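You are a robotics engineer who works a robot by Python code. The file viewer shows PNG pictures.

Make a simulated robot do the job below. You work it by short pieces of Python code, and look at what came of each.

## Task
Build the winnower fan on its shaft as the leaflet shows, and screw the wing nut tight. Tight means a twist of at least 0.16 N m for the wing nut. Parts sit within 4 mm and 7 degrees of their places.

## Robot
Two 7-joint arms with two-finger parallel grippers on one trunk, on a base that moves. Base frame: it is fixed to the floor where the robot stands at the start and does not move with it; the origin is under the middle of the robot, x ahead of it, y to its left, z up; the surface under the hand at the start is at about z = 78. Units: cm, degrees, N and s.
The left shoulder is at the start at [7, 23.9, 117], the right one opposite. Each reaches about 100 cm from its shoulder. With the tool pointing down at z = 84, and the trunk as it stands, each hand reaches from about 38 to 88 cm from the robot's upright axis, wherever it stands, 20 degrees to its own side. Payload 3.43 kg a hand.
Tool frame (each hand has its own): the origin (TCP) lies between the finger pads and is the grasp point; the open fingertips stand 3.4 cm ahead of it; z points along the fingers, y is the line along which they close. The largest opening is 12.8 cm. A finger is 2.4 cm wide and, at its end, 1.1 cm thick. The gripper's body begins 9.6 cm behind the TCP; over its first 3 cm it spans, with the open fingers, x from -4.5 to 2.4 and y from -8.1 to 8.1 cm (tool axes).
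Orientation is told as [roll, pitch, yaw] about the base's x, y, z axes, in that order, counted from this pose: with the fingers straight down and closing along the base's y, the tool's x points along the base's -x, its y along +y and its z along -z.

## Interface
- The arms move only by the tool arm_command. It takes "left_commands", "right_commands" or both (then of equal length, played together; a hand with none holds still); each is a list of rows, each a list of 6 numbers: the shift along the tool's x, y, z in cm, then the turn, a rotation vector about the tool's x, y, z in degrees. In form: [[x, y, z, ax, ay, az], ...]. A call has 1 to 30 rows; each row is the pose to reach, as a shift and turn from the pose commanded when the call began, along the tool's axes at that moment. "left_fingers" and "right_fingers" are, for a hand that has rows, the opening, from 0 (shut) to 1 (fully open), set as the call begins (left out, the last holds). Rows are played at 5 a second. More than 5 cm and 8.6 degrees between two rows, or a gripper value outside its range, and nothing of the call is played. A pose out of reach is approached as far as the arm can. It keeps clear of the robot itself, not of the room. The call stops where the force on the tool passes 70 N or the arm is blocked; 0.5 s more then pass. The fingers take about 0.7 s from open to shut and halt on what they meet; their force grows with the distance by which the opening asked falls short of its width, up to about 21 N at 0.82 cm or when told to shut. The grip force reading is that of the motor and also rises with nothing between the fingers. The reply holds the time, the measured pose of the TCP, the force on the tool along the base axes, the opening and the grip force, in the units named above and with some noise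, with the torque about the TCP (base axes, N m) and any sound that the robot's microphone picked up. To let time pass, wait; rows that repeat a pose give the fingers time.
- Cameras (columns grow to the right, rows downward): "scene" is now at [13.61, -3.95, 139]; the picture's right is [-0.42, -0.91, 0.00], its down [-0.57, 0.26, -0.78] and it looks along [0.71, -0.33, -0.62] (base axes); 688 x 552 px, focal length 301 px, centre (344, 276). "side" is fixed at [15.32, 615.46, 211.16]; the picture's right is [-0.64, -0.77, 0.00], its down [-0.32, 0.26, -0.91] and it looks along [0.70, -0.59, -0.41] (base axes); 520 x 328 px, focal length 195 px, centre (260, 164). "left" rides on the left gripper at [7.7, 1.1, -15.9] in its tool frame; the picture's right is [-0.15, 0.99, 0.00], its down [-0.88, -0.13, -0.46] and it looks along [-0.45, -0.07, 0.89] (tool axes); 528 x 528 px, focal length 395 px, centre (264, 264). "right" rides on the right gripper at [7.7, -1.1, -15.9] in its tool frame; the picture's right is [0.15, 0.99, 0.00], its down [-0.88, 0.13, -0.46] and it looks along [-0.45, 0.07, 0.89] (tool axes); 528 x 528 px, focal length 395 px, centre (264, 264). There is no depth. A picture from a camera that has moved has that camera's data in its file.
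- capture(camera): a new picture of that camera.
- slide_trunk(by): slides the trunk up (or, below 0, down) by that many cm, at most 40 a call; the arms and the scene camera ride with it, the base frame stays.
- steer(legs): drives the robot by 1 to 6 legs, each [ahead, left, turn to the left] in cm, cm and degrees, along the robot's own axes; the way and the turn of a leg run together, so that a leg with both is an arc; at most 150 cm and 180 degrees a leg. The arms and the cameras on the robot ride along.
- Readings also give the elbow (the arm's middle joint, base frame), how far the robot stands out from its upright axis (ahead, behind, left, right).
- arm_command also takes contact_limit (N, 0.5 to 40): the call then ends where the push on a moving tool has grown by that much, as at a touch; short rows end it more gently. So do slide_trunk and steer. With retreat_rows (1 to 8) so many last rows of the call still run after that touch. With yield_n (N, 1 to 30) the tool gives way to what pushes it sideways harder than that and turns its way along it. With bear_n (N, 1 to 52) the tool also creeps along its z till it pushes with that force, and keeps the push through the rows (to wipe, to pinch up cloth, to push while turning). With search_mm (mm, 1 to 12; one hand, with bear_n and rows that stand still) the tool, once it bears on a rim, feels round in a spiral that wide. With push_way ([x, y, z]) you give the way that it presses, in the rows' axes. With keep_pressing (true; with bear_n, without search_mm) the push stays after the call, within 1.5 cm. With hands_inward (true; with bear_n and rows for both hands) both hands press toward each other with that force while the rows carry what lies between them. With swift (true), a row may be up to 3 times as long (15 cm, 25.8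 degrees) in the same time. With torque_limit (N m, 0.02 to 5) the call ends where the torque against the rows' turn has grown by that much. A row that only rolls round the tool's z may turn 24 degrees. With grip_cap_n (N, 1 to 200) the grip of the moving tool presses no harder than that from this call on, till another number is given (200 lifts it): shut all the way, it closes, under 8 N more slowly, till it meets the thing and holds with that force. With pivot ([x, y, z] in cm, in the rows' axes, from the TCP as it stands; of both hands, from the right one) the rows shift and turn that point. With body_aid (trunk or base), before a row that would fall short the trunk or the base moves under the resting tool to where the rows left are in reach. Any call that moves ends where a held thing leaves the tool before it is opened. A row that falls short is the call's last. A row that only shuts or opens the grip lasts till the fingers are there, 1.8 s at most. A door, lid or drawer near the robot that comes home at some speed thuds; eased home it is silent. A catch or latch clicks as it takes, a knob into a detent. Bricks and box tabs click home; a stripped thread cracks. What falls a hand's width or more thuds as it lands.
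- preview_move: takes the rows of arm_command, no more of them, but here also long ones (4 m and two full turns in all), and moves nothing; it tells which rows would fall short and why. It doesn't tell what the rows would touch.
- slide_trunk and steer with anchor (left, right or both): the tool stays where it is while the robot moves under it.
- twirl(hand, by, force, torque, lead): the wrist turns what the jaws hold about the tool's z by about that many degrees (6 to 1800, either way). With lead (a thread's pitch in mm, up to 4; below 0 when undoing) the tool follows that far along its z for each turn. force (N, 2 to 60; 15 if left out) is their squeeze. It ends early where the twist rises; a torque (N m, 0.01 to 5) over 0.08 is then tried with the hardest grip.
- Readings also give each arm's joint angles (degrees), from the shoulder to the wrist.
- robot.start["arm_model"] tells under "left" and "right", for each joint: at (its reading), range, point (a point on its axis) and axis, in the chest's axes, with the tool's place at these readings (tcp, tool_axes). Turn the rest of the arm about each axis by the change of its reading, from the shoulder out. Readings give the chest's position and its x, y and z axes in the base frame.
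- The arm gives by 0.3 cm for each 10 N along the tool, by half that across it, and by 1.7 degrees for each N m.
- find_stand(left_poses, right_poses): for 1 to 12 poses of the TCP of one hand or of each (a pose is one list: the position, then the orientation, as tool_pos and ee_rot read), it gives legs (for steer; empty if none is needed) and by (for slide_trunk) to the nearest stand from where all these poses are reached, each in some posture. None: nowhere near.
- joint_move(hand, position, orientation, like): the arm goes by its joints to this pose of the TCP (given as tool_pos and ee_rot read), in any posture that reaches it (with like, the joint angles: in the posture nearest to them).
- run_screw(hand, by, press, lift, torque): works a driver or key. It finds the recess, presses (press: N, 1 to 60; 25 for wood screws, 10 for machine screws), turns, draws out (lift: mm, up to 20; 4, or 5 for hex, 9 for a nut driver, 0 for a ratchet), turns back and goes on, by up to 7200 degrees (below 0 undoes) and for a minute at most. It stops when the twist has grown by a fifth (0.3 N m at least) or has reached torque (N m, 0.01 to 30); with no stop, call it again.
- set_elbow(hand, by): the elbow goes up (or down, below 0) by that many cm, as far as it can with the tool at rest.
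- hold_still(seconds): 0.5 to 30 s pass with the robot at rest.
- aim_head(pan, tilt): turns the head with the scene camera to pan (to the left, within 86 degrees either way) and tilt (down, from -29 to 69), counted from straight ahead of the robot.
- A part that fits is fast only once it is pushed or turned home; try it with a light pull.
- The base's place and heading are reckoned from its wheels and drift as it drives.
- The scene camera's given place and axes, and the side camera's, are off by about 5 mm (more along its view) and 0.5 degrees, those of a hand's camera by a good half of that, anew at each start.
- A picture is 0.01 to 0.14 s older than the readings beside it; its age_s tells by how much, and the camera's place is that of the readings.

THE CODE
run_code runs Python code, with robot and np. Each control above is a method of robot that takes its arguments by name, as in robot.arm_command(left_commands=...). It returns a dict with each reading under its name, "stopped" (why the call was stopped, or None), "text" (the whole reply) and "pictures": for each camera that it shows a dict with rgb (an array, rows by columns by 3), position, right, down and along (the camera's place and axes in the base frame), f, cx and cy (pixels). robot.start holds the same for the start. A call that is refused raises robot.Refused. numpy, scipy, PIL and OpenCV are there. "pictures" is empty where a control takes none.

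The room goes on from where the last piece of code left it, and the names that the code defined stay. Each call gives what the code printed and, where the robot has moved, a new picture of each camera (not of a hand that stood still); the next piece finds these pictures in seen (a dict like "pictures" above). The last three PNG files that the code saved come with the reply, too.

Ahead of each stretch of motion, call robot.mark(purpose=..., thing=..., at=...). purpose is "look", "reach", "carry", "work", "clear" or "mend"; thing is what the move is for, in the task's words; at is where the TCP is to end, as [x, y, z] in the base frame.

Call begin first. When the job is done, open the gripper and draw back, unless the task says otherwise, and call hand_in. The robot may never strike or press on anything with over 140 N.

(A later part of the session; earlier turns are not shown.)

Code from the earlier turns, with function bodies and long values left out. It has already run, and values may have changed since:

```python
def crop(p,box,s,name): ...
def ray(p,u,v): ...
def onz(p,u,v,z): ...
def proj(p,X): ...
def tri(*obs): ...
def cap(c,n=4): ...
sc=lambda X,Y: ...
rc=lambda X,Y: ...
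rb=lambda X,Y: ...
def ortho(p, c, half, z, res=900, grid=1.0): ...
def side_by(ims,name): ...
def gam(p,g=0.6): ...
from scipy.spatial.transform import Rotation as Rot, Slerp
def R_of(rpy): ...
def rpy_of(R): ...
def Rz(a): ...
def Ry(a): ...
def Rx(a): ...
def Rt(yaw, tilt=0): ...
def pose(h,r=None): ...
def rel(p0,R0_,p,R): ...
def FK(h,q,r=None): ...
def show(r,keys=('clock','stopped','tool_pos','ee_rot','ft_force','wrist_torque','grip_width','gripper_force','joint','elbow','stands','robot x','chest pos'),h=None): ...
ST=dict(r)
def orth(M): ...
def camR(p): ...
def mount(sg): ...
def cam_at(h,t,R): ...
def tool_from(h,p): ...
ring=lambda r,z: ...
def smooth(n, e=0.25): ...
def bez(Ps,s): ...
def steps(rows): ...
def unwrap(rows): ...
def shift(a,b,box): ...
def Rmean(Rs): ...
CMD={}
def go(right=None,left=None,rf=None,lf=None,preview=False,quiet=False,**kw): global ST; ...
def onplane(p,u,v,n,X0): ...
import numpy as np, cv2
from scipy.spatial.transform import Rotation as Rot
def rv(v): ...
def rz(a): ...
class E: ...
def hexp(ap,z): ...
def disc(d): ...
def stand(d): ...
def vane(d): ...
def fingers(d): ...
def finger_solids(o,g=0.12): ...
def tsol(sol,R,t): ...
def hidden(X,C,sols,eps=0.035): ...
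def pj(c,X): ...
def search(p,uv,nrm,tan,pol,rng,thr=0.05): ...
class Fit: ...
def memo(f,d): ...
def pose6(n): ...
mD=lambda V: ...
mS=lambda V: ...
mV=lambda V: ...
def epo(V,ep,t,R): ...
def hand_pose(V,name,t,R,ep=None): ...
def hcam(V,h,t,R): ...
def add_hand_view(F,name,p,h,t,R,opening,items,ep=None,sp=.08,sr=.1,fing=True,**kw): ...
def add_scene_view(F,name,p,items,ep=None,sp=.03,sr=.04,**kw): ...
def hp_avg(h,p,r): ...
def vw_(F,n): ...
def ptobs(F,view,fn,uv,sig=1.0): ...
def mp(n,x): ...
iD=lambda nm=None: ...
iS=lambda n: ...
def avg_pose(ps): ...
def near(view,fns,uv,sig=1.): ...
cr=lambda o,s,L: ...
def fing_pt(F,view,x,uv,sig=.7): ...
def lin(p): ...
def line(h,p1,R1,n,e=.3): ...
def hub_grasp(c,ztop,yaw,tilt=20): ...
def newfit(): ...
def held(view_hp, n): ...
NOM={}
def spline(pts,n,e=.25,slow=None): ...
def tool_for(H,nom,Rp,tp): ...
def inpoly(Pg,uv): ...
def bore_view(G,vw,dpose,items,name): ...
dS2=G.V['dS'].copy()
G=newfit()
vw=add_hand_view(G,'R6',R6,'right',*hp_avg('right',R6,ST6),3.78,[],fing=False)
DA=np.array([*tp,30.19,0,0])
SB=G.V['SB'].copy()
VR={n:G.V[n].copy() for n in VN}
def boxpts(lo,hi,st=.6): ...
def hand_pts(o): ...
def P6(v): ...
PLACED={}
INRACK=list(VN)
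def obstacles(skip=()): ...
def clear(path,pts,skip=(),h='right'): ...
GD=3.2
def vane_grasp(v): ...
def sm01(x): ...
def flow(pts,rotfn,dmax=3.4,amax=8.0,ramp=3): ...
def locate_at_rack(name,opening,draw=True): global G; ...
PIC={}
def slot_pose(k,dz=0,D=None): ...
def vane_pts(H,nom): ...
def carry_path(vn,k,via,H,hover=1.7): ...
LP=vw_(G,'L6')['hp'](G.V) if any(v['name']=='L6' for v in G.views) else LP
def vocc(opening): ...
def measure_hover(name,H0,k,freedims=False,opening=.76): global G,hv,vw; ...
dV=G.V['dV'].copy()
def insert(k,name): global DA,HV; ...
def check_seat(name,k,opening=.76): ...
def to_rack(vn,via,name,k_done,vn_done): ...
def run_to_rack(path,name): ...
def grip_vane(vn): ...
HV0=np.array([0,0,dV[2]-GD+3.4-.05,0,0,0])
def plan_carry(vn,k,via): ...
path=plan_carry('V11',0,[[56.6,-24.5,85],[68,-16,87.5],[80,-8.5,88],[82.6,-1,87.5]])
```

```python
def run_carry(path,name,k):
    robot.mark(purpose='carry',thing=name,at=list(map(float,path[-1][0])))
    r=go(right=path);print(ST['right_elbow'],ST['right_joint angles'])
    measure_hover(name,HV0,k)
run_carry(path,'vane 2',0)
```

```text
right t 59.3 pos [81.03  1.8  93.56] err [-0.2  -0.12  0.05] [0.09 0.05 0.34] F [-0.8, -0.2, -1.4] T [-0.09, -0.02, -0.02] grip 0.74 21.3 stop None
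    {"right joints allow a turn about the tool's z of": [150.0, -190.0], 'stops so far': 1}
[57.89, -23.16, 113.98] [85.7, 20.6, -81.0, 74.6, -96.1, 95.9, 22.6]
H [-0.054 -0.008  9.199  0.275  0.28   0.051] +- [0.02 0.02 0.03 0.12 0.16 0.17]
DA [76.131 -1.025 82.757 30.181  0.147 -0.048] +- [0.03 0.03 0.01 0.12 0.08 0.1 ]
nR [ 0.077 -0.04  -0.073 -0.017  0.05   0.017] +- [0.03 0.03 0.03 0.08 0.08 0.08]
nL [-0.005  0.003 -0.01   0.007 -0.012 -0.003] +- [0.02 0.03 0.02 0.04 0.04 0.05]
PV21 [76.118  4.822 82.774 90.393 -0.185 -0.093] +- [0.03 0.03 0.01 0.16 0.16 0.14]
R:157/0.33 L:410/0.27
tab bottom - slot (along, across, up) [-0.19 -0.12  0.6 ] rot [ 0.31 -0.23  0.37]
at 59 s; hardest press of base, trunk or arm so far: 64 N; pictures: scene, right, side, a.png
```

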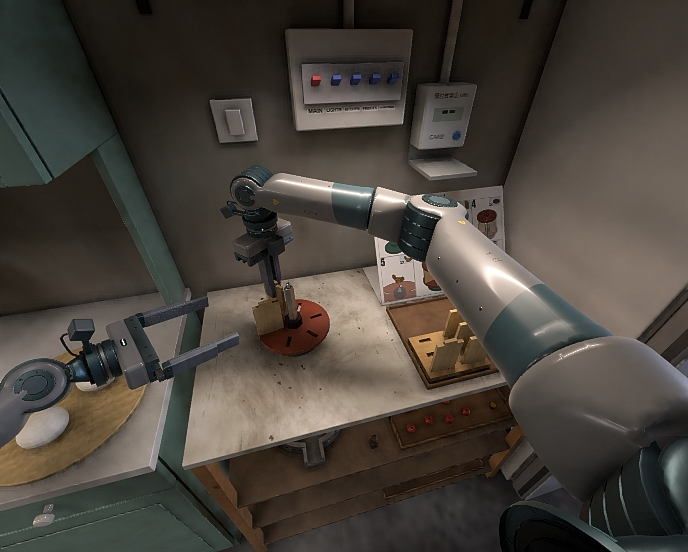

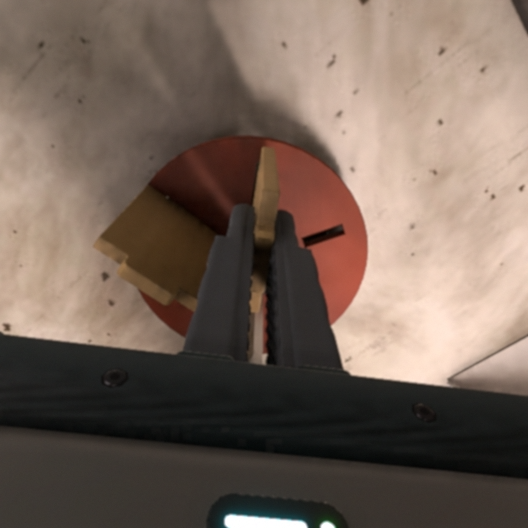

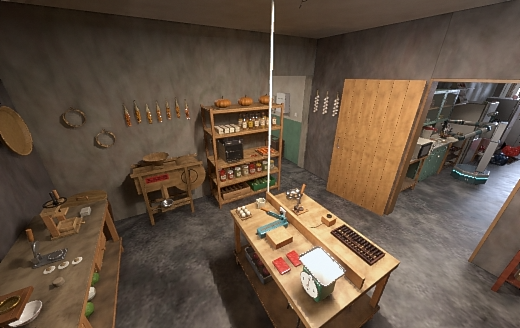

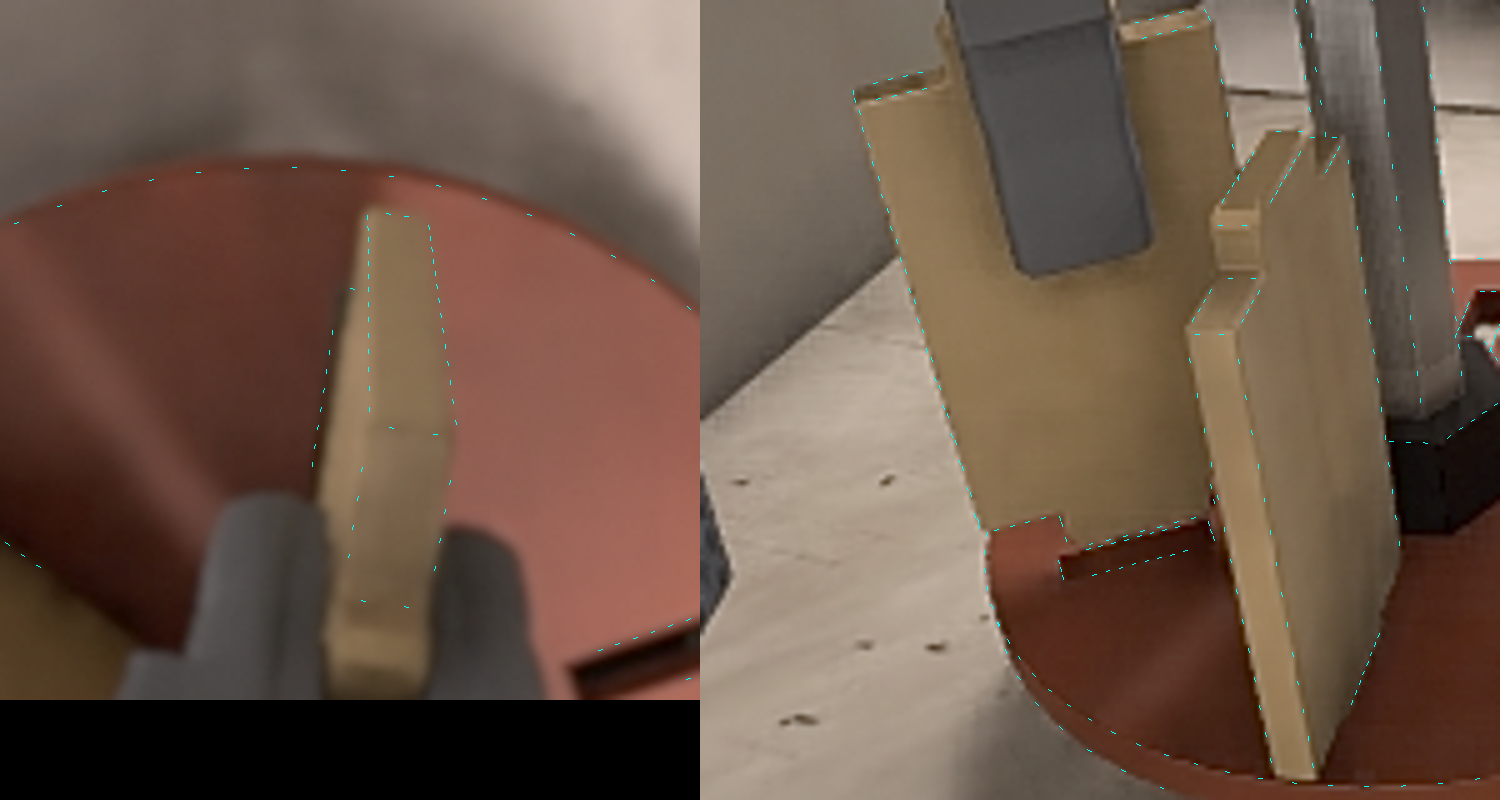

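```python
e,eR=insert(0,'vane 2');check_seat('v2s',0)
```

```text
right t 61.0 pos [81.32  2.2  91.9 ] err [0.03 0.18 0.08] [-0.08  0.09 -0.13] F [0.9, -0.7, 1.5] T [-0.03, -0.02, 0.02] grip 0.74 21.3 stop None
    {"right joints allow a turn about the tool's z of": [150.0, -190.0], 'stops so far': 1}
above seat [ 0.03  0.18 -0.07]
--seat
H [-0.026 -0.019  9.176  0.315  0.292  0.01 ] +- [0.02 0.02 0.03 0.12 0.17 0.17]
DA [76.157 -1.01  82.76  30.732 -0.013  0.027] +- [0.03 0.03 0.01 0.13 0.08 0.1 ]
nR [0.038 0.037 0.025 0.029 0.047 0.016] +- [0.03 0.03 0.03 0.08 0.08 0.08]
nL [ 0.002 -0.002 -0.025  0.031 -0.018 -0.006] +- [0.02 0.03 0.02 0.04 0.04 0.05]
PV21 [76.098  4.793 82.782 90.938 -0.458  0.203] +- [0.03 0.03 0.01 0.16 0.16 0.14]
R:139/0.30 L:360/0.27
tab bottom - slot (along, across, up) [ 0.06  0.05 -0.89] rot [ 0.02  0.13 -0.58]
shoulder above disc -0.0015464538620477697
at 61 s; hardest press of base, trunk or arm so far: 64 N; pictures: scene, right, side, a.png
```

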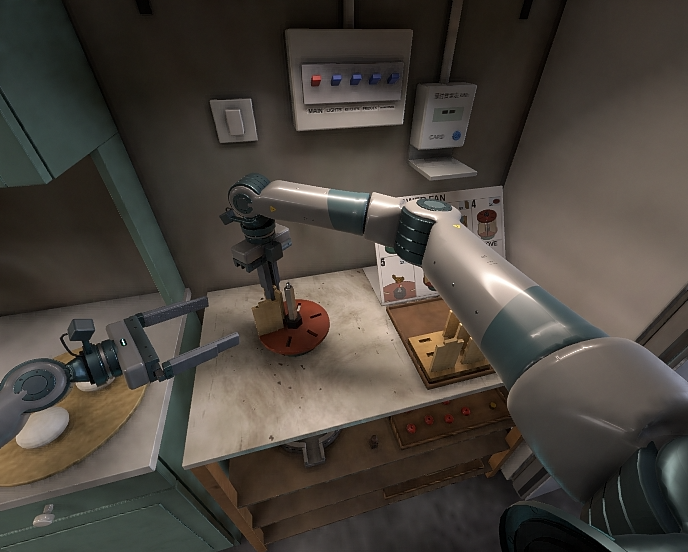

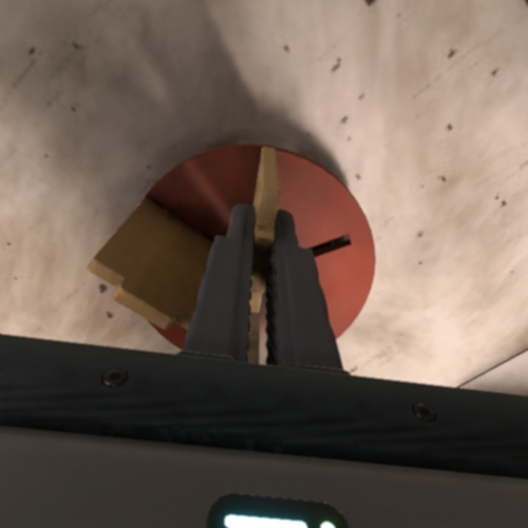

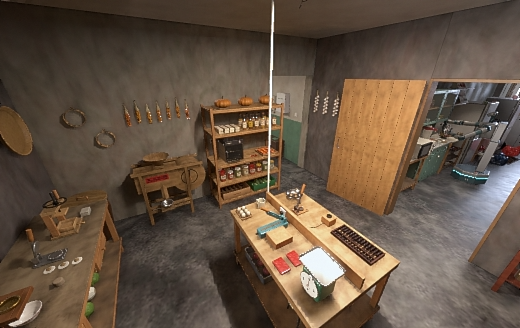

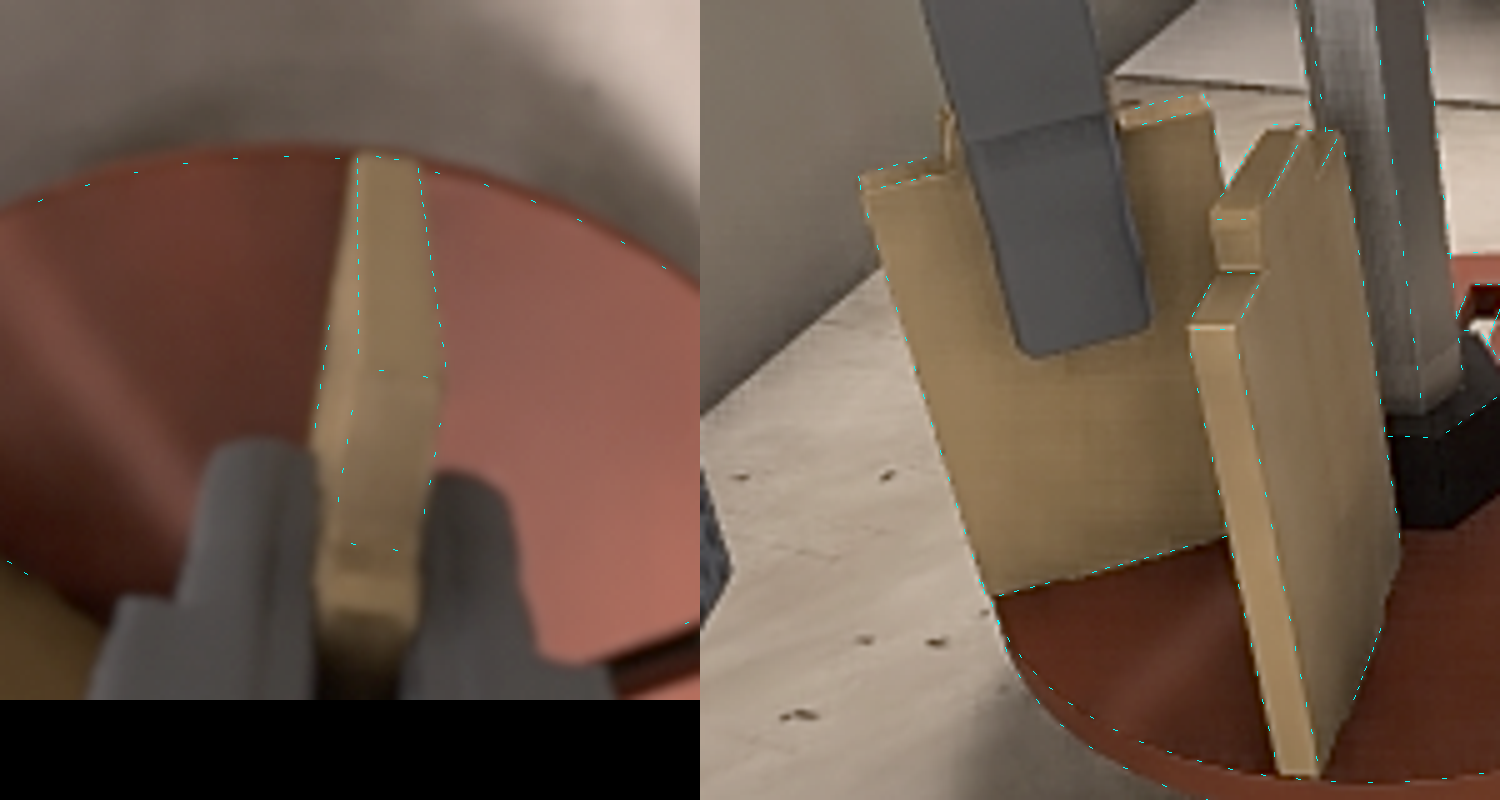

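```python
def after_seat():
    global DA
    DA=G.V['DA'].copy()
    for n in PLACED:PLACED[n]=G.V['P'+n].copy()
after_seat()
path=to_rack('V01',[[80.5,-4.5,99.5],[68,-16,99.5],[54,-26.3,96.3]],'vane 3',0,'V11');go(right=path,preview=True)
run_to_rack(path,'vane 3')
```

```text
20
0.7V11 0.7V11 0.7V11 0.7V11 1.5V11 1.5sta 1.8sta 2.9sta 5.1sta 6.5sta 9.1sta 11.0V01 8.9V01 6.7V01 5.2V01 4.4V01 3.5V01 2.6V01 1.8V01 1.5V01
right (np.float64(3.264931389672634), np.float64(5.27264660218575))
every row is in reach
right t 66.5 pos [ 51.11 -27.88  94.5 ] err [-0.17  0.29 -0.02] [-0.26  0.25 -0.28] F [-0.7, -0.1, -0.1] T [0.04, 0.03, 0.01] grip 2.26 0.1 stop None
    {"right joints allow a turn about the tool's z of": [190.0, -140.0], 'stops so far': 1}
[27.96, -52.55, 115.7] [79.6, 78.8, -75.4, 131.9, -88.6, 94.9, -26.6]
nRvane 3 [ 0.039  0.063 -0.011  0.001 -0.063 -0.   ] +- [0.02 0.04 0.05 0.09 0.08 0.08]
Rvane 3:181/0.29
hand - cmd [-0.05  0.24 -0.02] [-0.16  0.08 -0.16]
at 67 s; hardest press of base, trunk or arm so far: 64 N; pictures: scene, right, side, a.png
```

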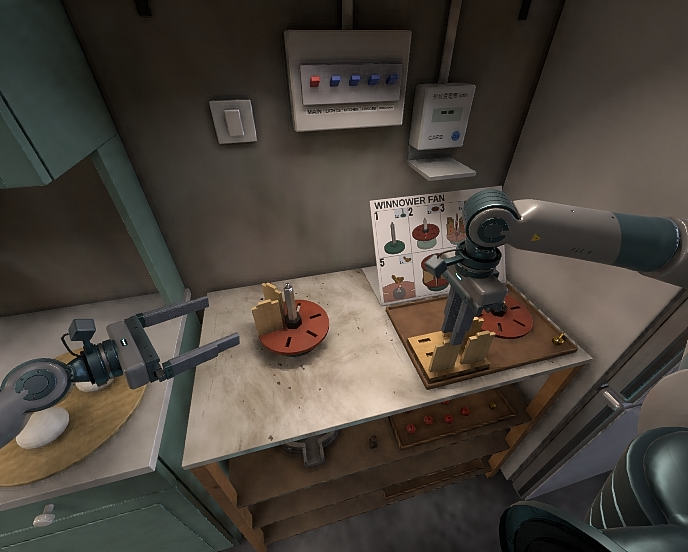

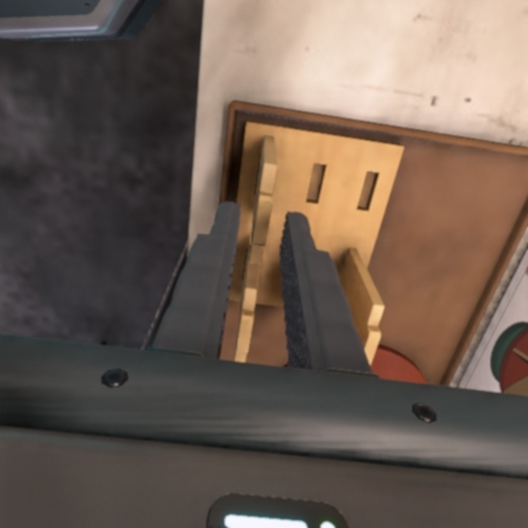

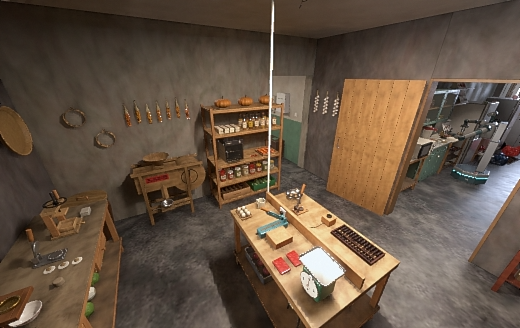

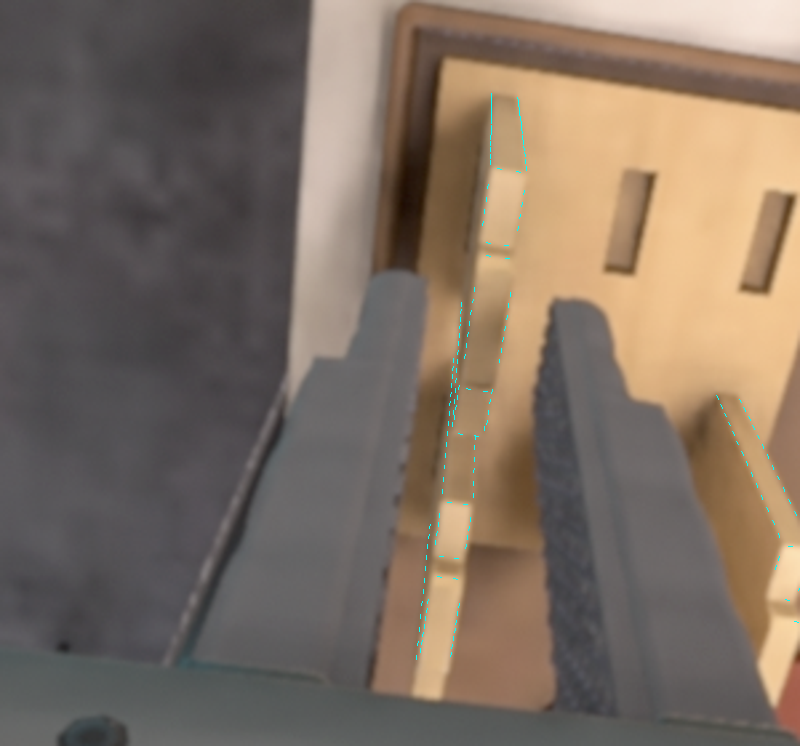

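```python
grip_vane('V01')
assert .6<ST['right_grip_width']<.9
path=plan_carry('V01',5,[[53,-24,85],[67,-16,87.5],[79,-8,87.8]])
pv=robot.preview_move(right_commands=unwrap([rel(*CMD['right'],*q) for q in path]))['text'];print(pv)
assert 'every row' in pv
run_carry(path,'vane 3',5)
```

```text
{"right joints allow a turn about the tool's z of": [200.0, -140.0], 'stops so far': 1}
[-0.4, 0.3, 1.0] None
right t 68.6 pos [ 51.1  -28.25  88.8 ] err [-0.21 -0.06 -0.12] [ 0.05 -0.31  0.03] F [0.3, 0.0, 0.2] T [0.0, 0.02, 0.02] grip 0.77 20.9 stop None
    {'left_mean force': [0.16, 0.17, 0.15], 'right_mean force': [0.35, -0.3, -0.05], "right joints allow a turn about the tool's z of": [200.0, -140.0], 'stops so far': 1}
19
1.8V00 1.8V00 2.5V00 4.6V10 7.2V10 9.5V10 11.3V10 11.0dis 9.1dis 7.3dis 5.5dis 4.0dis 4.0dis 4.1dis 3.8dis 2.2sta 1.5dis 0.9dis 0.8dis
every row is in reach
right t 73.6 pos [81.1  -3.8  93.59] err [-0.2   0.09  0.08] [-0.09  0.05  0.07] F [-0.5, 0.3, -0.1] T [-0.02, -0.01, 0.0] grip 0.77 21.1 stop None
    {"right joints allow a turn about the tool's z of": [280.0, -70.0], 'stops so far': 1}
[56.34, -26.92, 113.91] [86.0, 26.2, -80.6, 76.5, -95.5, 96.6, -101.1]
H [-0.081  0.014  9.084  0.049 -0.732 -0.021] +- [0.06 0.02 0.03 0.12 0.41 0.16]
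DA [76.158 -1.029 82.754 30.676  0.068 -0.027] +- [0.02 0.03 0.01 0.1  0.08 0.1 ]
nR [-0.106  0.031  0.019 -0.013  0.036 -0.027] +- [0.03 0.03 0.02 0.07 0.06 0.07]
nL [ 0.01  -0.012 -0.024 -0.021  0.008  0.013] +- [0.02 0.02 0.02 0.04 0.04 0.04]
PV21 [76.1    4.826 82.779 91.025  0.178 -0.117] +- [0.02 0.03 0.01 0.11 0.16 0.09]
PV11 [81.246  2.044 82.801 30.276  0.202 -0.013] +- [0.03 0.03 0.01 0.12 0.13 0.16]
R:313/0.27 L:398/0.30
tab bottom - slot (along, across, up) [0.14 0.03 0.88] rot [0.13 0.72 0.05]
at 74 s; hardest press of base, trunk or arm so far: 64 N; pictures: scene, right, side, a.png
```

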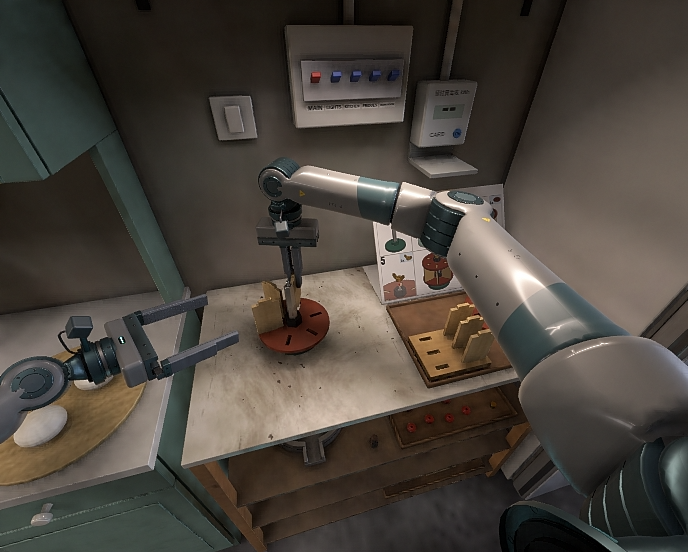

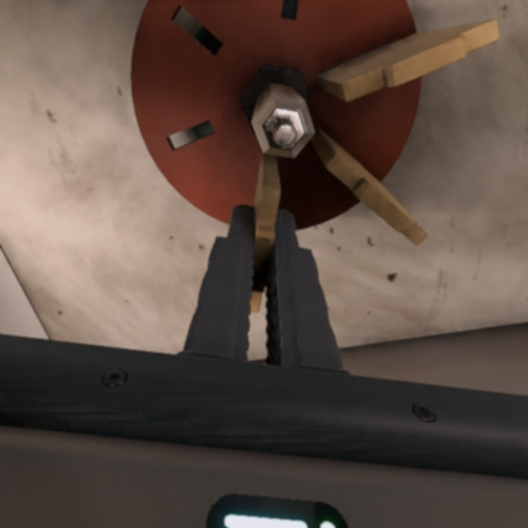

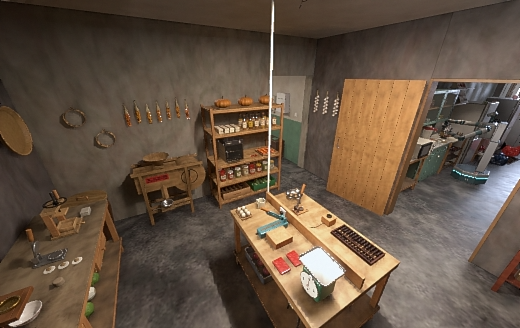

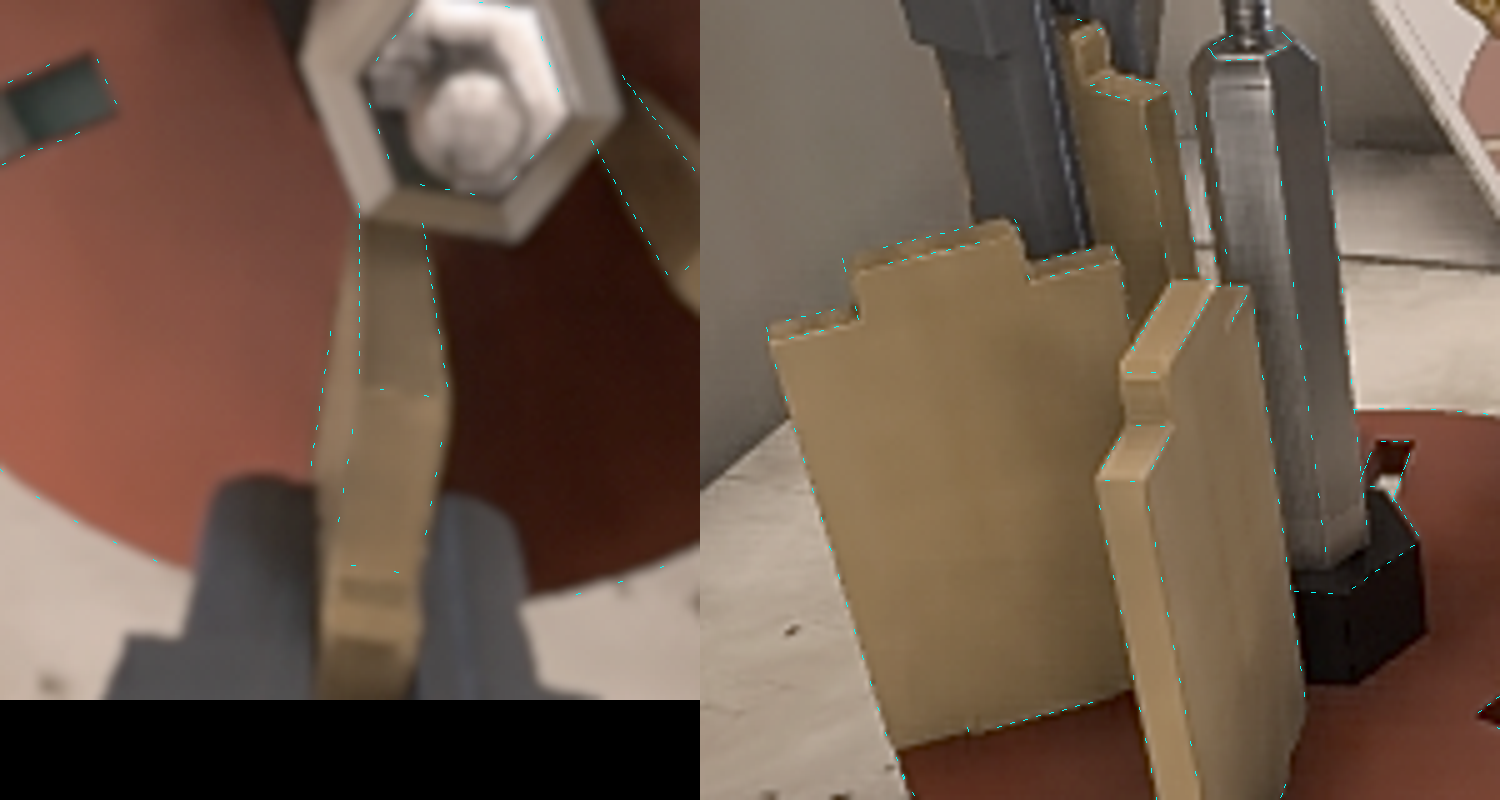

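```python
G.par['H'][2][:]=[.2,.02,.15,.15,.2,.2]
G.run((1.5,1.5));G.report(['H','DA','nR'])
Rv_,tv=hv(G.V);sp=slot_pose(5,0,G.V['DA']);tab=tv-Rv_[:,2]*dV[6]
print(rz(sp[3]).T@(tab-sp[:3]),Rot.from_matrix(rz(sp[3]).T@Rv_).as_rotvec(degrees=True))
import inspect
_mh=measure_hover
def measure_hover(name,H0,k,freedims=False,opening=.76):
    global G,vw,hv
    pr_,pl_=cap('right',4),cap('left',3);PIC['R'+name]=pr_;PIC['L'+name]=pl_;G=newfit()
    G.add('dV',dV,0);G.add('dS',dS2,0)
    G.add('H',H0,[.2,.02,.15,.15,.22,.2]);G.add('DA',DA,[.08,.08,.015,1,.15,.15]);G.add('SB',SB,[.08,.08,.02,1,0,0])
    for n,v in PLACED.items():G.add('P'+n,v,[.06,.06,.02,1,1.5,.5])
    a=hp_avg('right',pr_,ST);t=(2*a[0]+CMD['right'][0])/3;R=Rmean([a[1],a[1],CMD['right'][1]])
    vw=add_hand_view(G,'R',pr_,'right',t,R,opening,[],fing=False);hv=held(vw['hp'],'H');NOM['H']=NOM['HV']
    pls=[(mV,pose6('P'+n),['vtop','vsh','vside']) for n in PLACED]
    vw['items']+=[(mD,pose6('DA'),['rim','slot']),(mV,hv,['vsh','vside','vlowend']),(mS,pose6('SB'),['hext'])]+pls
    vw['occ']=lambda V:tsol(finger_solids(opening+.25,.08),*vw['hp'](V)[::-1])
    v2=add_hand_view(G,'L',pl_,'left',*LP,12.8,[(mD,pose6('DA'),['rim','rimb','slot','hub']),(mV,hv,['vtop','vsh','vside','vlow','vlowv','vlowsh','vlowend']),(mS,pose6('SB'),['baseb','hexv','hext'])]+pls,fing=False,sp=.03,sr=.05)
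    o2=v2['occ'];v2['occ']=lambda V:o2(V)+tsol(finger_solids(opening,.1),*vw['hp'](V)[::-1])
    G.run((4,3,2,1.5,1.5));G.report(['H','DA','nR','nL']+['P'+n for n in PLACED])
    Rv_,tv=hv(G.V);sp=slot_pose(k,0,G.V['DA']);tab=tv-Rv_[:,2]*dV[6]
    print('tab bottom - slot (along, across, up)',rz(sp[3]).T@(tab-sp[:3]),'rot',Rot.from_matrix(rz(sp[3]).T@Rv_).as_rotvec(degrees=True))
    c=pj(vw['cam'](G.V),sp[:3]).astype(int);c2=pj(v2['cam'](G.V),sp[:3]+[0,0,3.5]).astype(int)
    side_by([G.draw('R',(c[0]-70,c[1]-80,c[0]+70,c[1]+60),600),G.draw('L',(c2[0]-80,c2[1]-80,c2[0]+80,c2[1]+80),700)],'a.png')
e,eR=insert(5,'vane 3');check_seat('v3s',5)
```

```text
H [ 0.007  0.01   9.116  0.073 -0.094 -0.035] +- [0.03 0.01 0.03 0.09 0.19 0.14]
DA [76.158 -1.028 82.754 30.679  0.068 -0.029] +- [0.02 0.03 0.01 0.1  0.08 0.1 ]
nR [-0.105  0.032  0.02  -0.015  0.037 -0.022] +- [0.03 0.03 0.02 0.07 0.06 0.07]
R:311/0.28 L:400/0.31
[0.23 0.03 0.85] [0.16 0.08 0.07]
right t 75.5 pos [81.53 -3.96 91.86] err [ 0.22 -0.02  0.14] [ 0.29 -0.15  0.06] F [1.2, 1.3, 1.7] T [0.05, 0.0, -0.02] grip 0.77 20.8 stop None
    {"right joints allow a turn about the tool's z of": [280.0, -70.0], 'stops so far': 1}
above seat [ 0.22 -0.02 -0.01]
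--seat
H [-0.027  0.018  9.068  0.033 -0.06  -0.023] +- [0.03 0.01 0.03 0.09 0.2  0.14]
DA [76.168 -1.038 82.75  30.703  0.079  0.016] +- [0.02 0.03 0.01 0.1  0.08 0.1 ]
nR [-0.081 -0.028  0.05   0.042 -0.01  -0.004] +- [0.03 0.03 0.02 0.08 0.06 0.07]
nL [ 0.009  0.001 -0.009 -0.019 -0.01   0.011] +- [0.02 0.02 0.02 0.04 0.04 0.04]
PV21 [76.104  4.846 82.782 91.082  0.3   -0.096] +- [0.02 0.03 0.01 0.11 0.17 0.09]
PV11 [81.253  2.059 82.817 30.32   0.319 -0.032] +- [0.03 0.03 0.01 0.12 0.13 0.15]
R:290/0.31 L:396/0.27
tab bottom - slot (along, across, up) [-0.05 -0.04 -0.82] rot [-0.34 -0.05 -0.02]
shoulder above disc 0.06303856264764818
at 75 s; hardest press of base, trunk or arm so far: 64 N; pictures: scene, right, side, a.png
```

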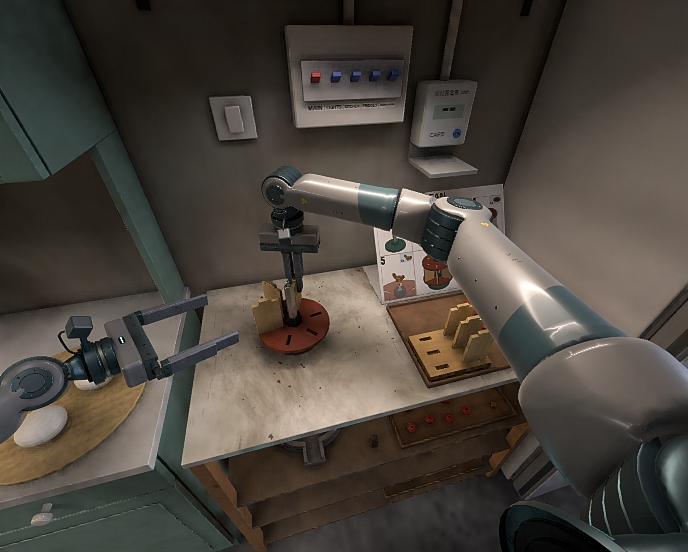

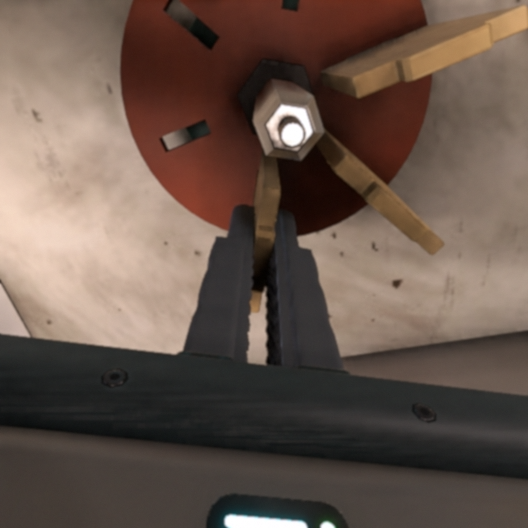

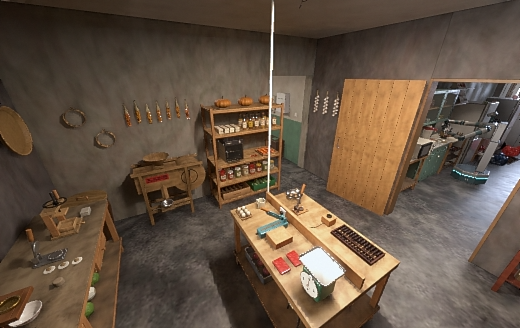

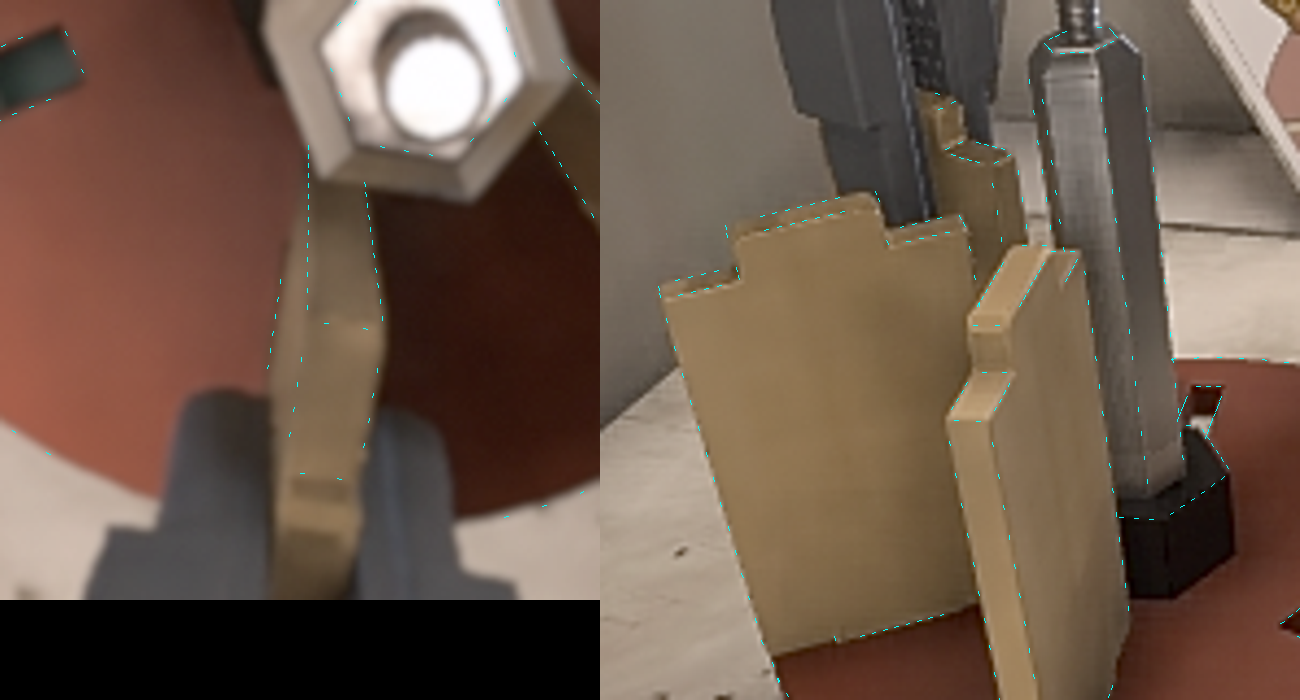

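```python
after_seat()
path=to_rack('V20',[[79.5,-9,99],[69,-22,98.5],[60.5,-34.5,96.3]],'vane 4',5,'V01')
pv=robot.preview_move(right_commands=unwrap([rel(*CMD['right'],*q) for q in path]))['text'];print(pv)
assert 'every row' in pv
run_to_rack(path,'vane 4')
```

```text
19
0.7V01 0.7V01 0.7V01 0.7V01 1.4V01 2.8V01 3.9V01 6.7V01 9.4V01 11.2V11 12.4V10 9.9V10 7.6V20 5.5V20 4.1V20 3.4V20 2.5V20 1.8V20 1.5V20
every row is in reach
right t 80.7 pos [ 58.18 -37.6   94.42] err [ 0.06 -0.07 -0.1 ] [ 0.08 -0.12  0.25] F [0.1, -0.2, -0.1] T [0.0, 0.03, 0.01] grip 2.26 0.2 stop None
    {"right joints allow a turn about the tool's z of": [220.0, -120.0], 'stops so far': 1}
[27.59, -52.71, 115.19] [79.3, 79.2, -74.3, 111.8, -90.1, 95.3, -47.8]
nRvane 4 [ 0.187  0.024 -0.031 -0.022 -0.065  0.013] +- [0.02 0.03 0.05 0.09 0.08 0.08]
Rvane 4:211/0.30
hand - cmd [ 0.21 -0.02 -0.13] [ 0.04 -0.16  0.18]
at 81 s; hardest press of base, trunk or arm so far: 64 N; pictures: scene, right, side, a.png
```

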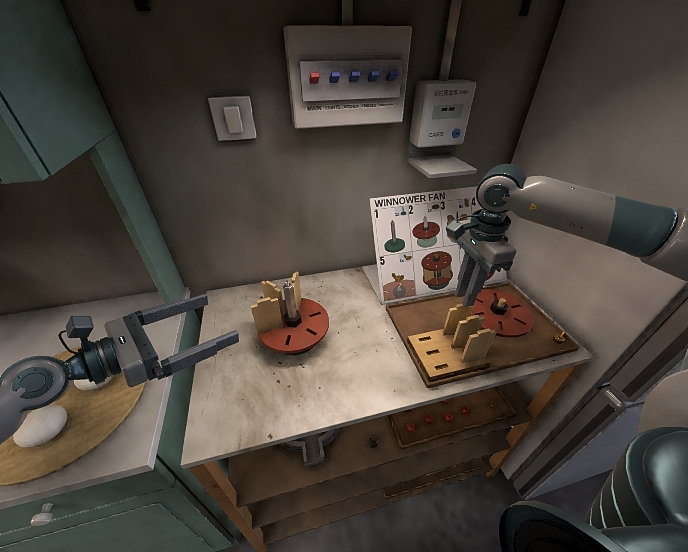

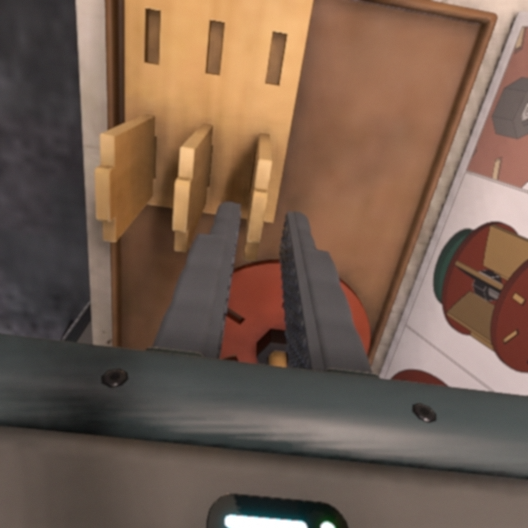

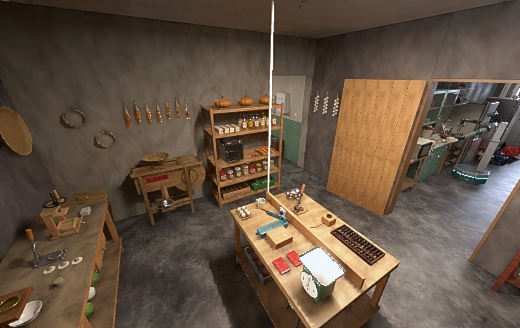

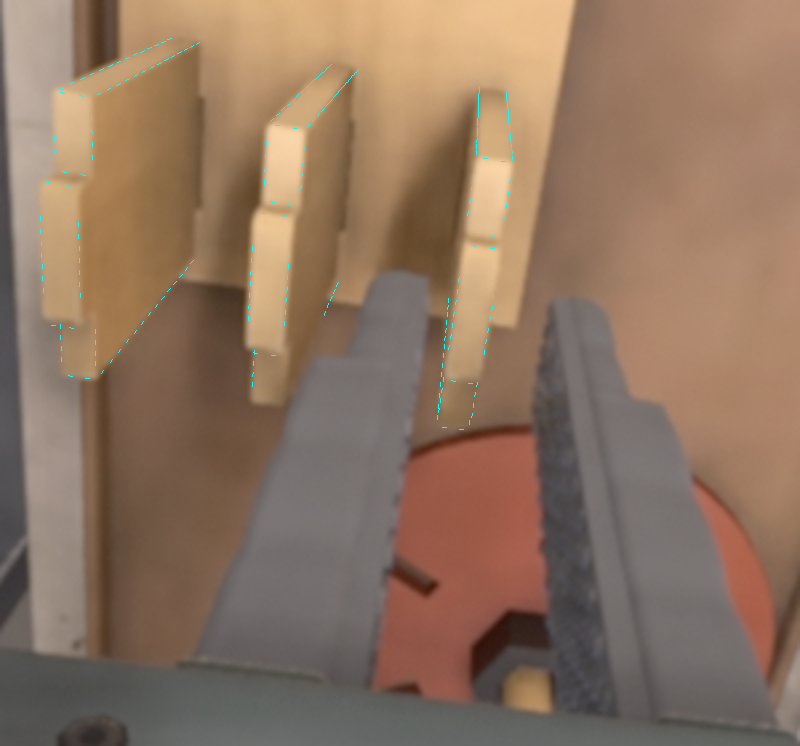

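```python
def pick_carry(vn,k,via,name):
    for n in INRACK: VR[n]=G.V[n].copy()
    grip_vane(vn)
    assert .6<ST['right_grip_width']<.9
    path=plan_carry(vn,k,via)
    pv=robot.preview_move(right_commands=unwrap([rel(*CMD['right'],*q) for q in path]))['text'];print(pv)
    assert 'every row' in pv
    run_carry(path,name,k)
pick_carry('V20',2,[[59.3,-32.5,85],[64,-16,87.3],[68.6,-2.2,87.5]],'vane 4')
```

```text
{"right joints allow a turn about the tool's z of": [220.0, -120.0], 'stops so far': 1}
[-0.6, 0.1, -0.1] None
right t 82.8 pos [ 58.14 -37.62  89.02] err [ 0.01 -0.08  0.1 ] [ 0.33  0.14 -0.01] F [0.8, -0.3, 0.4] T [-0.03, -0.03, 0.02] grip 0.78 20.6 stop None
    {'left_mean force': [0.04, 0.26, 0.58], 'right_mean force': [0.48, 0.02, 0.45], "right joints allow a turn about the tool's z of": [220.0, -120.0], 'stops so far': 1}
19
1.5V10 1.5V10 2.3V10 2.5V10 2.7V10 4.2V10 6.1V10 8.9V10 11.6V10 9.9dis 8.2dis 6.3dis 3.8dis 3.8dis 3.8dis 2.3dis 1.5dis 0.9dis 0.8dis
every row is in reach
right t 88.0 pos [71.05  1.55 93.4 ] err [ 0.02 -0.3  -0.11] [ 0.1   0.17 -0.4 ] F [0.9, 0.1, 0.1] T [0.0, 0.02, 0.0] grip 0.78 21.4 stop None
    {"right joints allow a turn about the tool's z of": [250.0, -90.0], 'stops so far': 1}
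[55.68, -28.78, 112.84] [83.4, 28.2, -79.8, 98.6, -94.8, 97.8, -81.0]
H [-0.006 -0.006  9.081  0.023  0.009  0.122] +- [0.02 0.01 0.03 0.08 0.12 0.12]
DA [76.168 -0.994 82.757 30.993  0.14  -0.063] +- [0.02 0.03 0.01 0.11 0.1  0.11]
nR [-0.069 -0.085 -0.073 -0.003  0.047 -0.063] +- [0.03 0.03 0.02 0.08 0.08 0.08]
nL [ 0.     0.01  -0.012  0.02   0.005  0.014] +- [0.02 0.02 0.02 0.04 0.04 0.05]
PV21 [76.103  4.835 82.779 91.01   0.255 -0.032] +- [0.03 0.03 0.02 0.16 0.16 0.14]
PV11 [81.258  2.056 82.817 30.284 -0.07  -0.088] +- [0.04 0.05 0.02 0.67 0.41 0.26]
PV01 [ 81.361  -3.941  82.757 150.421   0.445   0.149] +- [0.05 0.06 0.02 0.44 0.42 0.28]
R:157/0.24 L:466/0.28
tab bottom - slot (along, across, up) [-0.07  0.3   0.61] rot [ 0.02 -0.18 -0.74]
at 88 s; hardest press of base, trunk or arm so far: 64 N; pictures: scene, right, side, a.png
```

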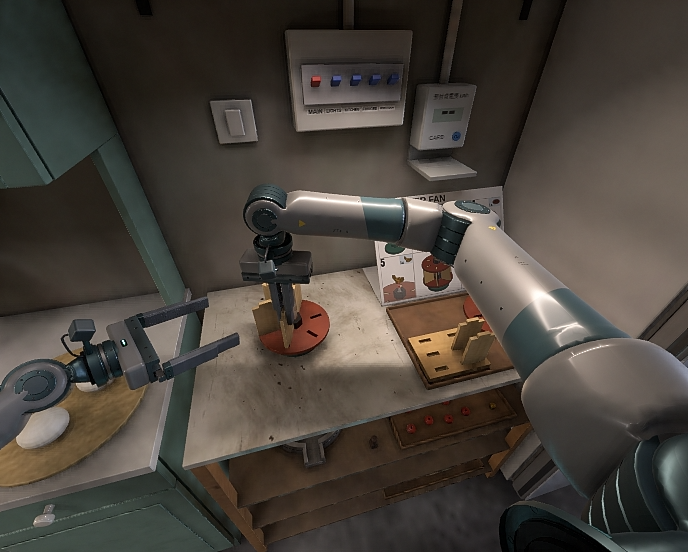

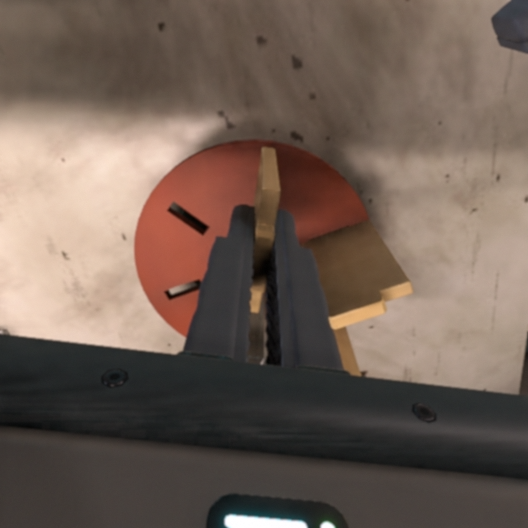

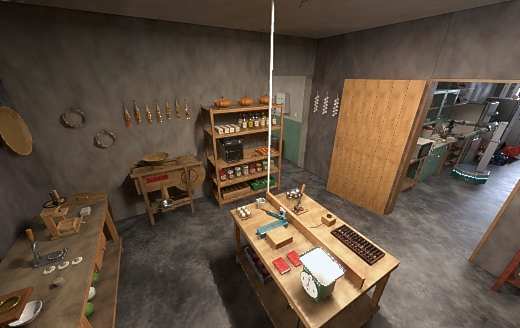

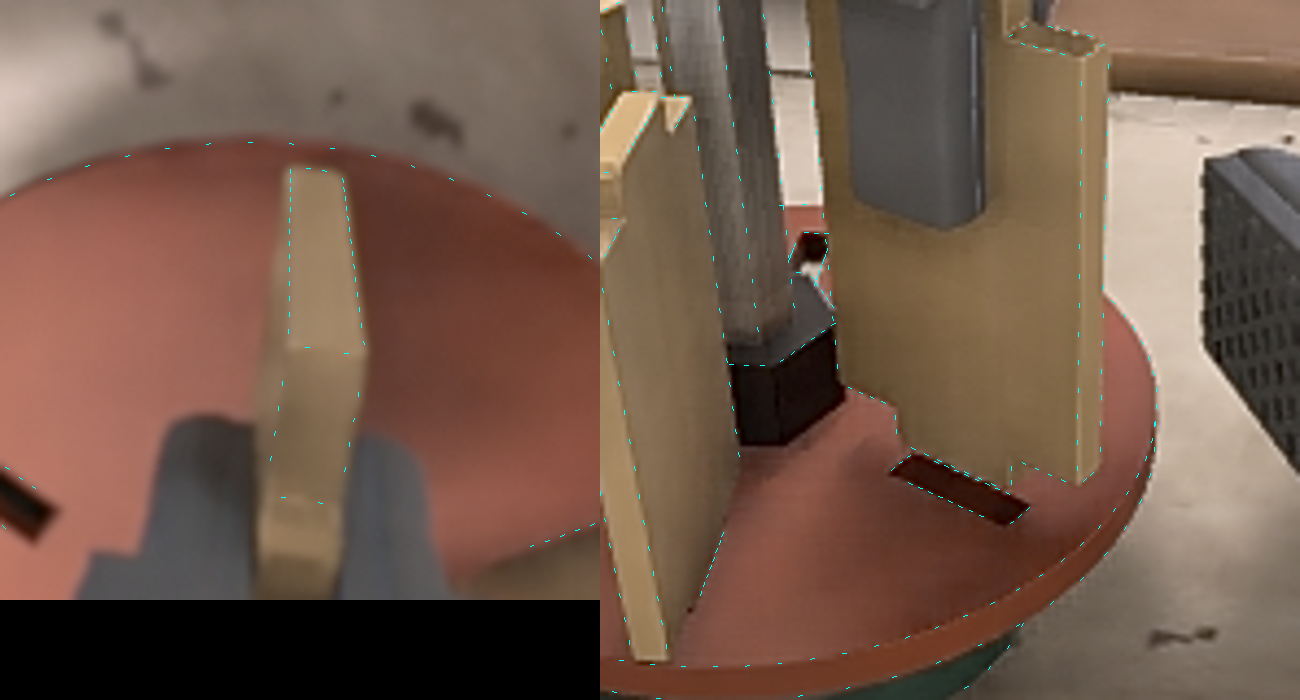

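```python
e,eR=insert(2,'vane 4');check_seat('v4s',2)
```

```text
right t 89.8 pos [71.03  1.89 91.87] err [0.02 0.02 0.18] [-0.06  0.16  0.18] F [0.3, 0.4, 1.0] T [-0.04, -0.04, -0.05] grip 0.78 20.8 stop None
    {"right joints allow a turn about the tool's z of": [250.0, -90.0], 'stops so far': 1}
above seat [0.02 0.02 0.03]
--seat
H [ 0.006 -0.019  9.066  0.084 -0.034  0.139] +- [0.02 0.01 0.03 0.08 0.13 0.12]
DA [76.133 -1.003 82.754 30.817  0.167 -0.088] +- [0.02 0.03 0.01 0.11 0.1  0.11]
nR [-0.002  0.06   0.039 -0.031  0.017  0.003] +- [0.03 0.03 0.02 0.08 0.08 0.08]
nL [ 0.006  0.008  0.003  0.015 -0.006  0.013] +- [0.02 0.02 0.02 0.04 0.04 0.05]
PV21 [76.122  4.802 82.78  90.581  0.213 -0.083] +- [0.03 0.03 0.02 0.16 0.17 0.14]
PV11 [81.255  2.038 82.817 30.32  -0.028 -0.081] +- [0.04 0.05 0.02 0.68 0.41 0.26]
PV01 [ 81.355  -3.958  82.762 150.529   0.489  -0.055] +- [0.05 0.06 0.02 0.43 0.42 0.28]
R:163/0.29 L:429/0.23
tab bottom - slot (along, across, up) [ 0.04 -0.01 -0.85] rot [ 0.13 -0.03  0.25]
shoulder above disc 0.037689191679334044
at 90 s; hardest press of base, trunk or arm so far: 64 N; pictures: scene, right, side, a.png
```

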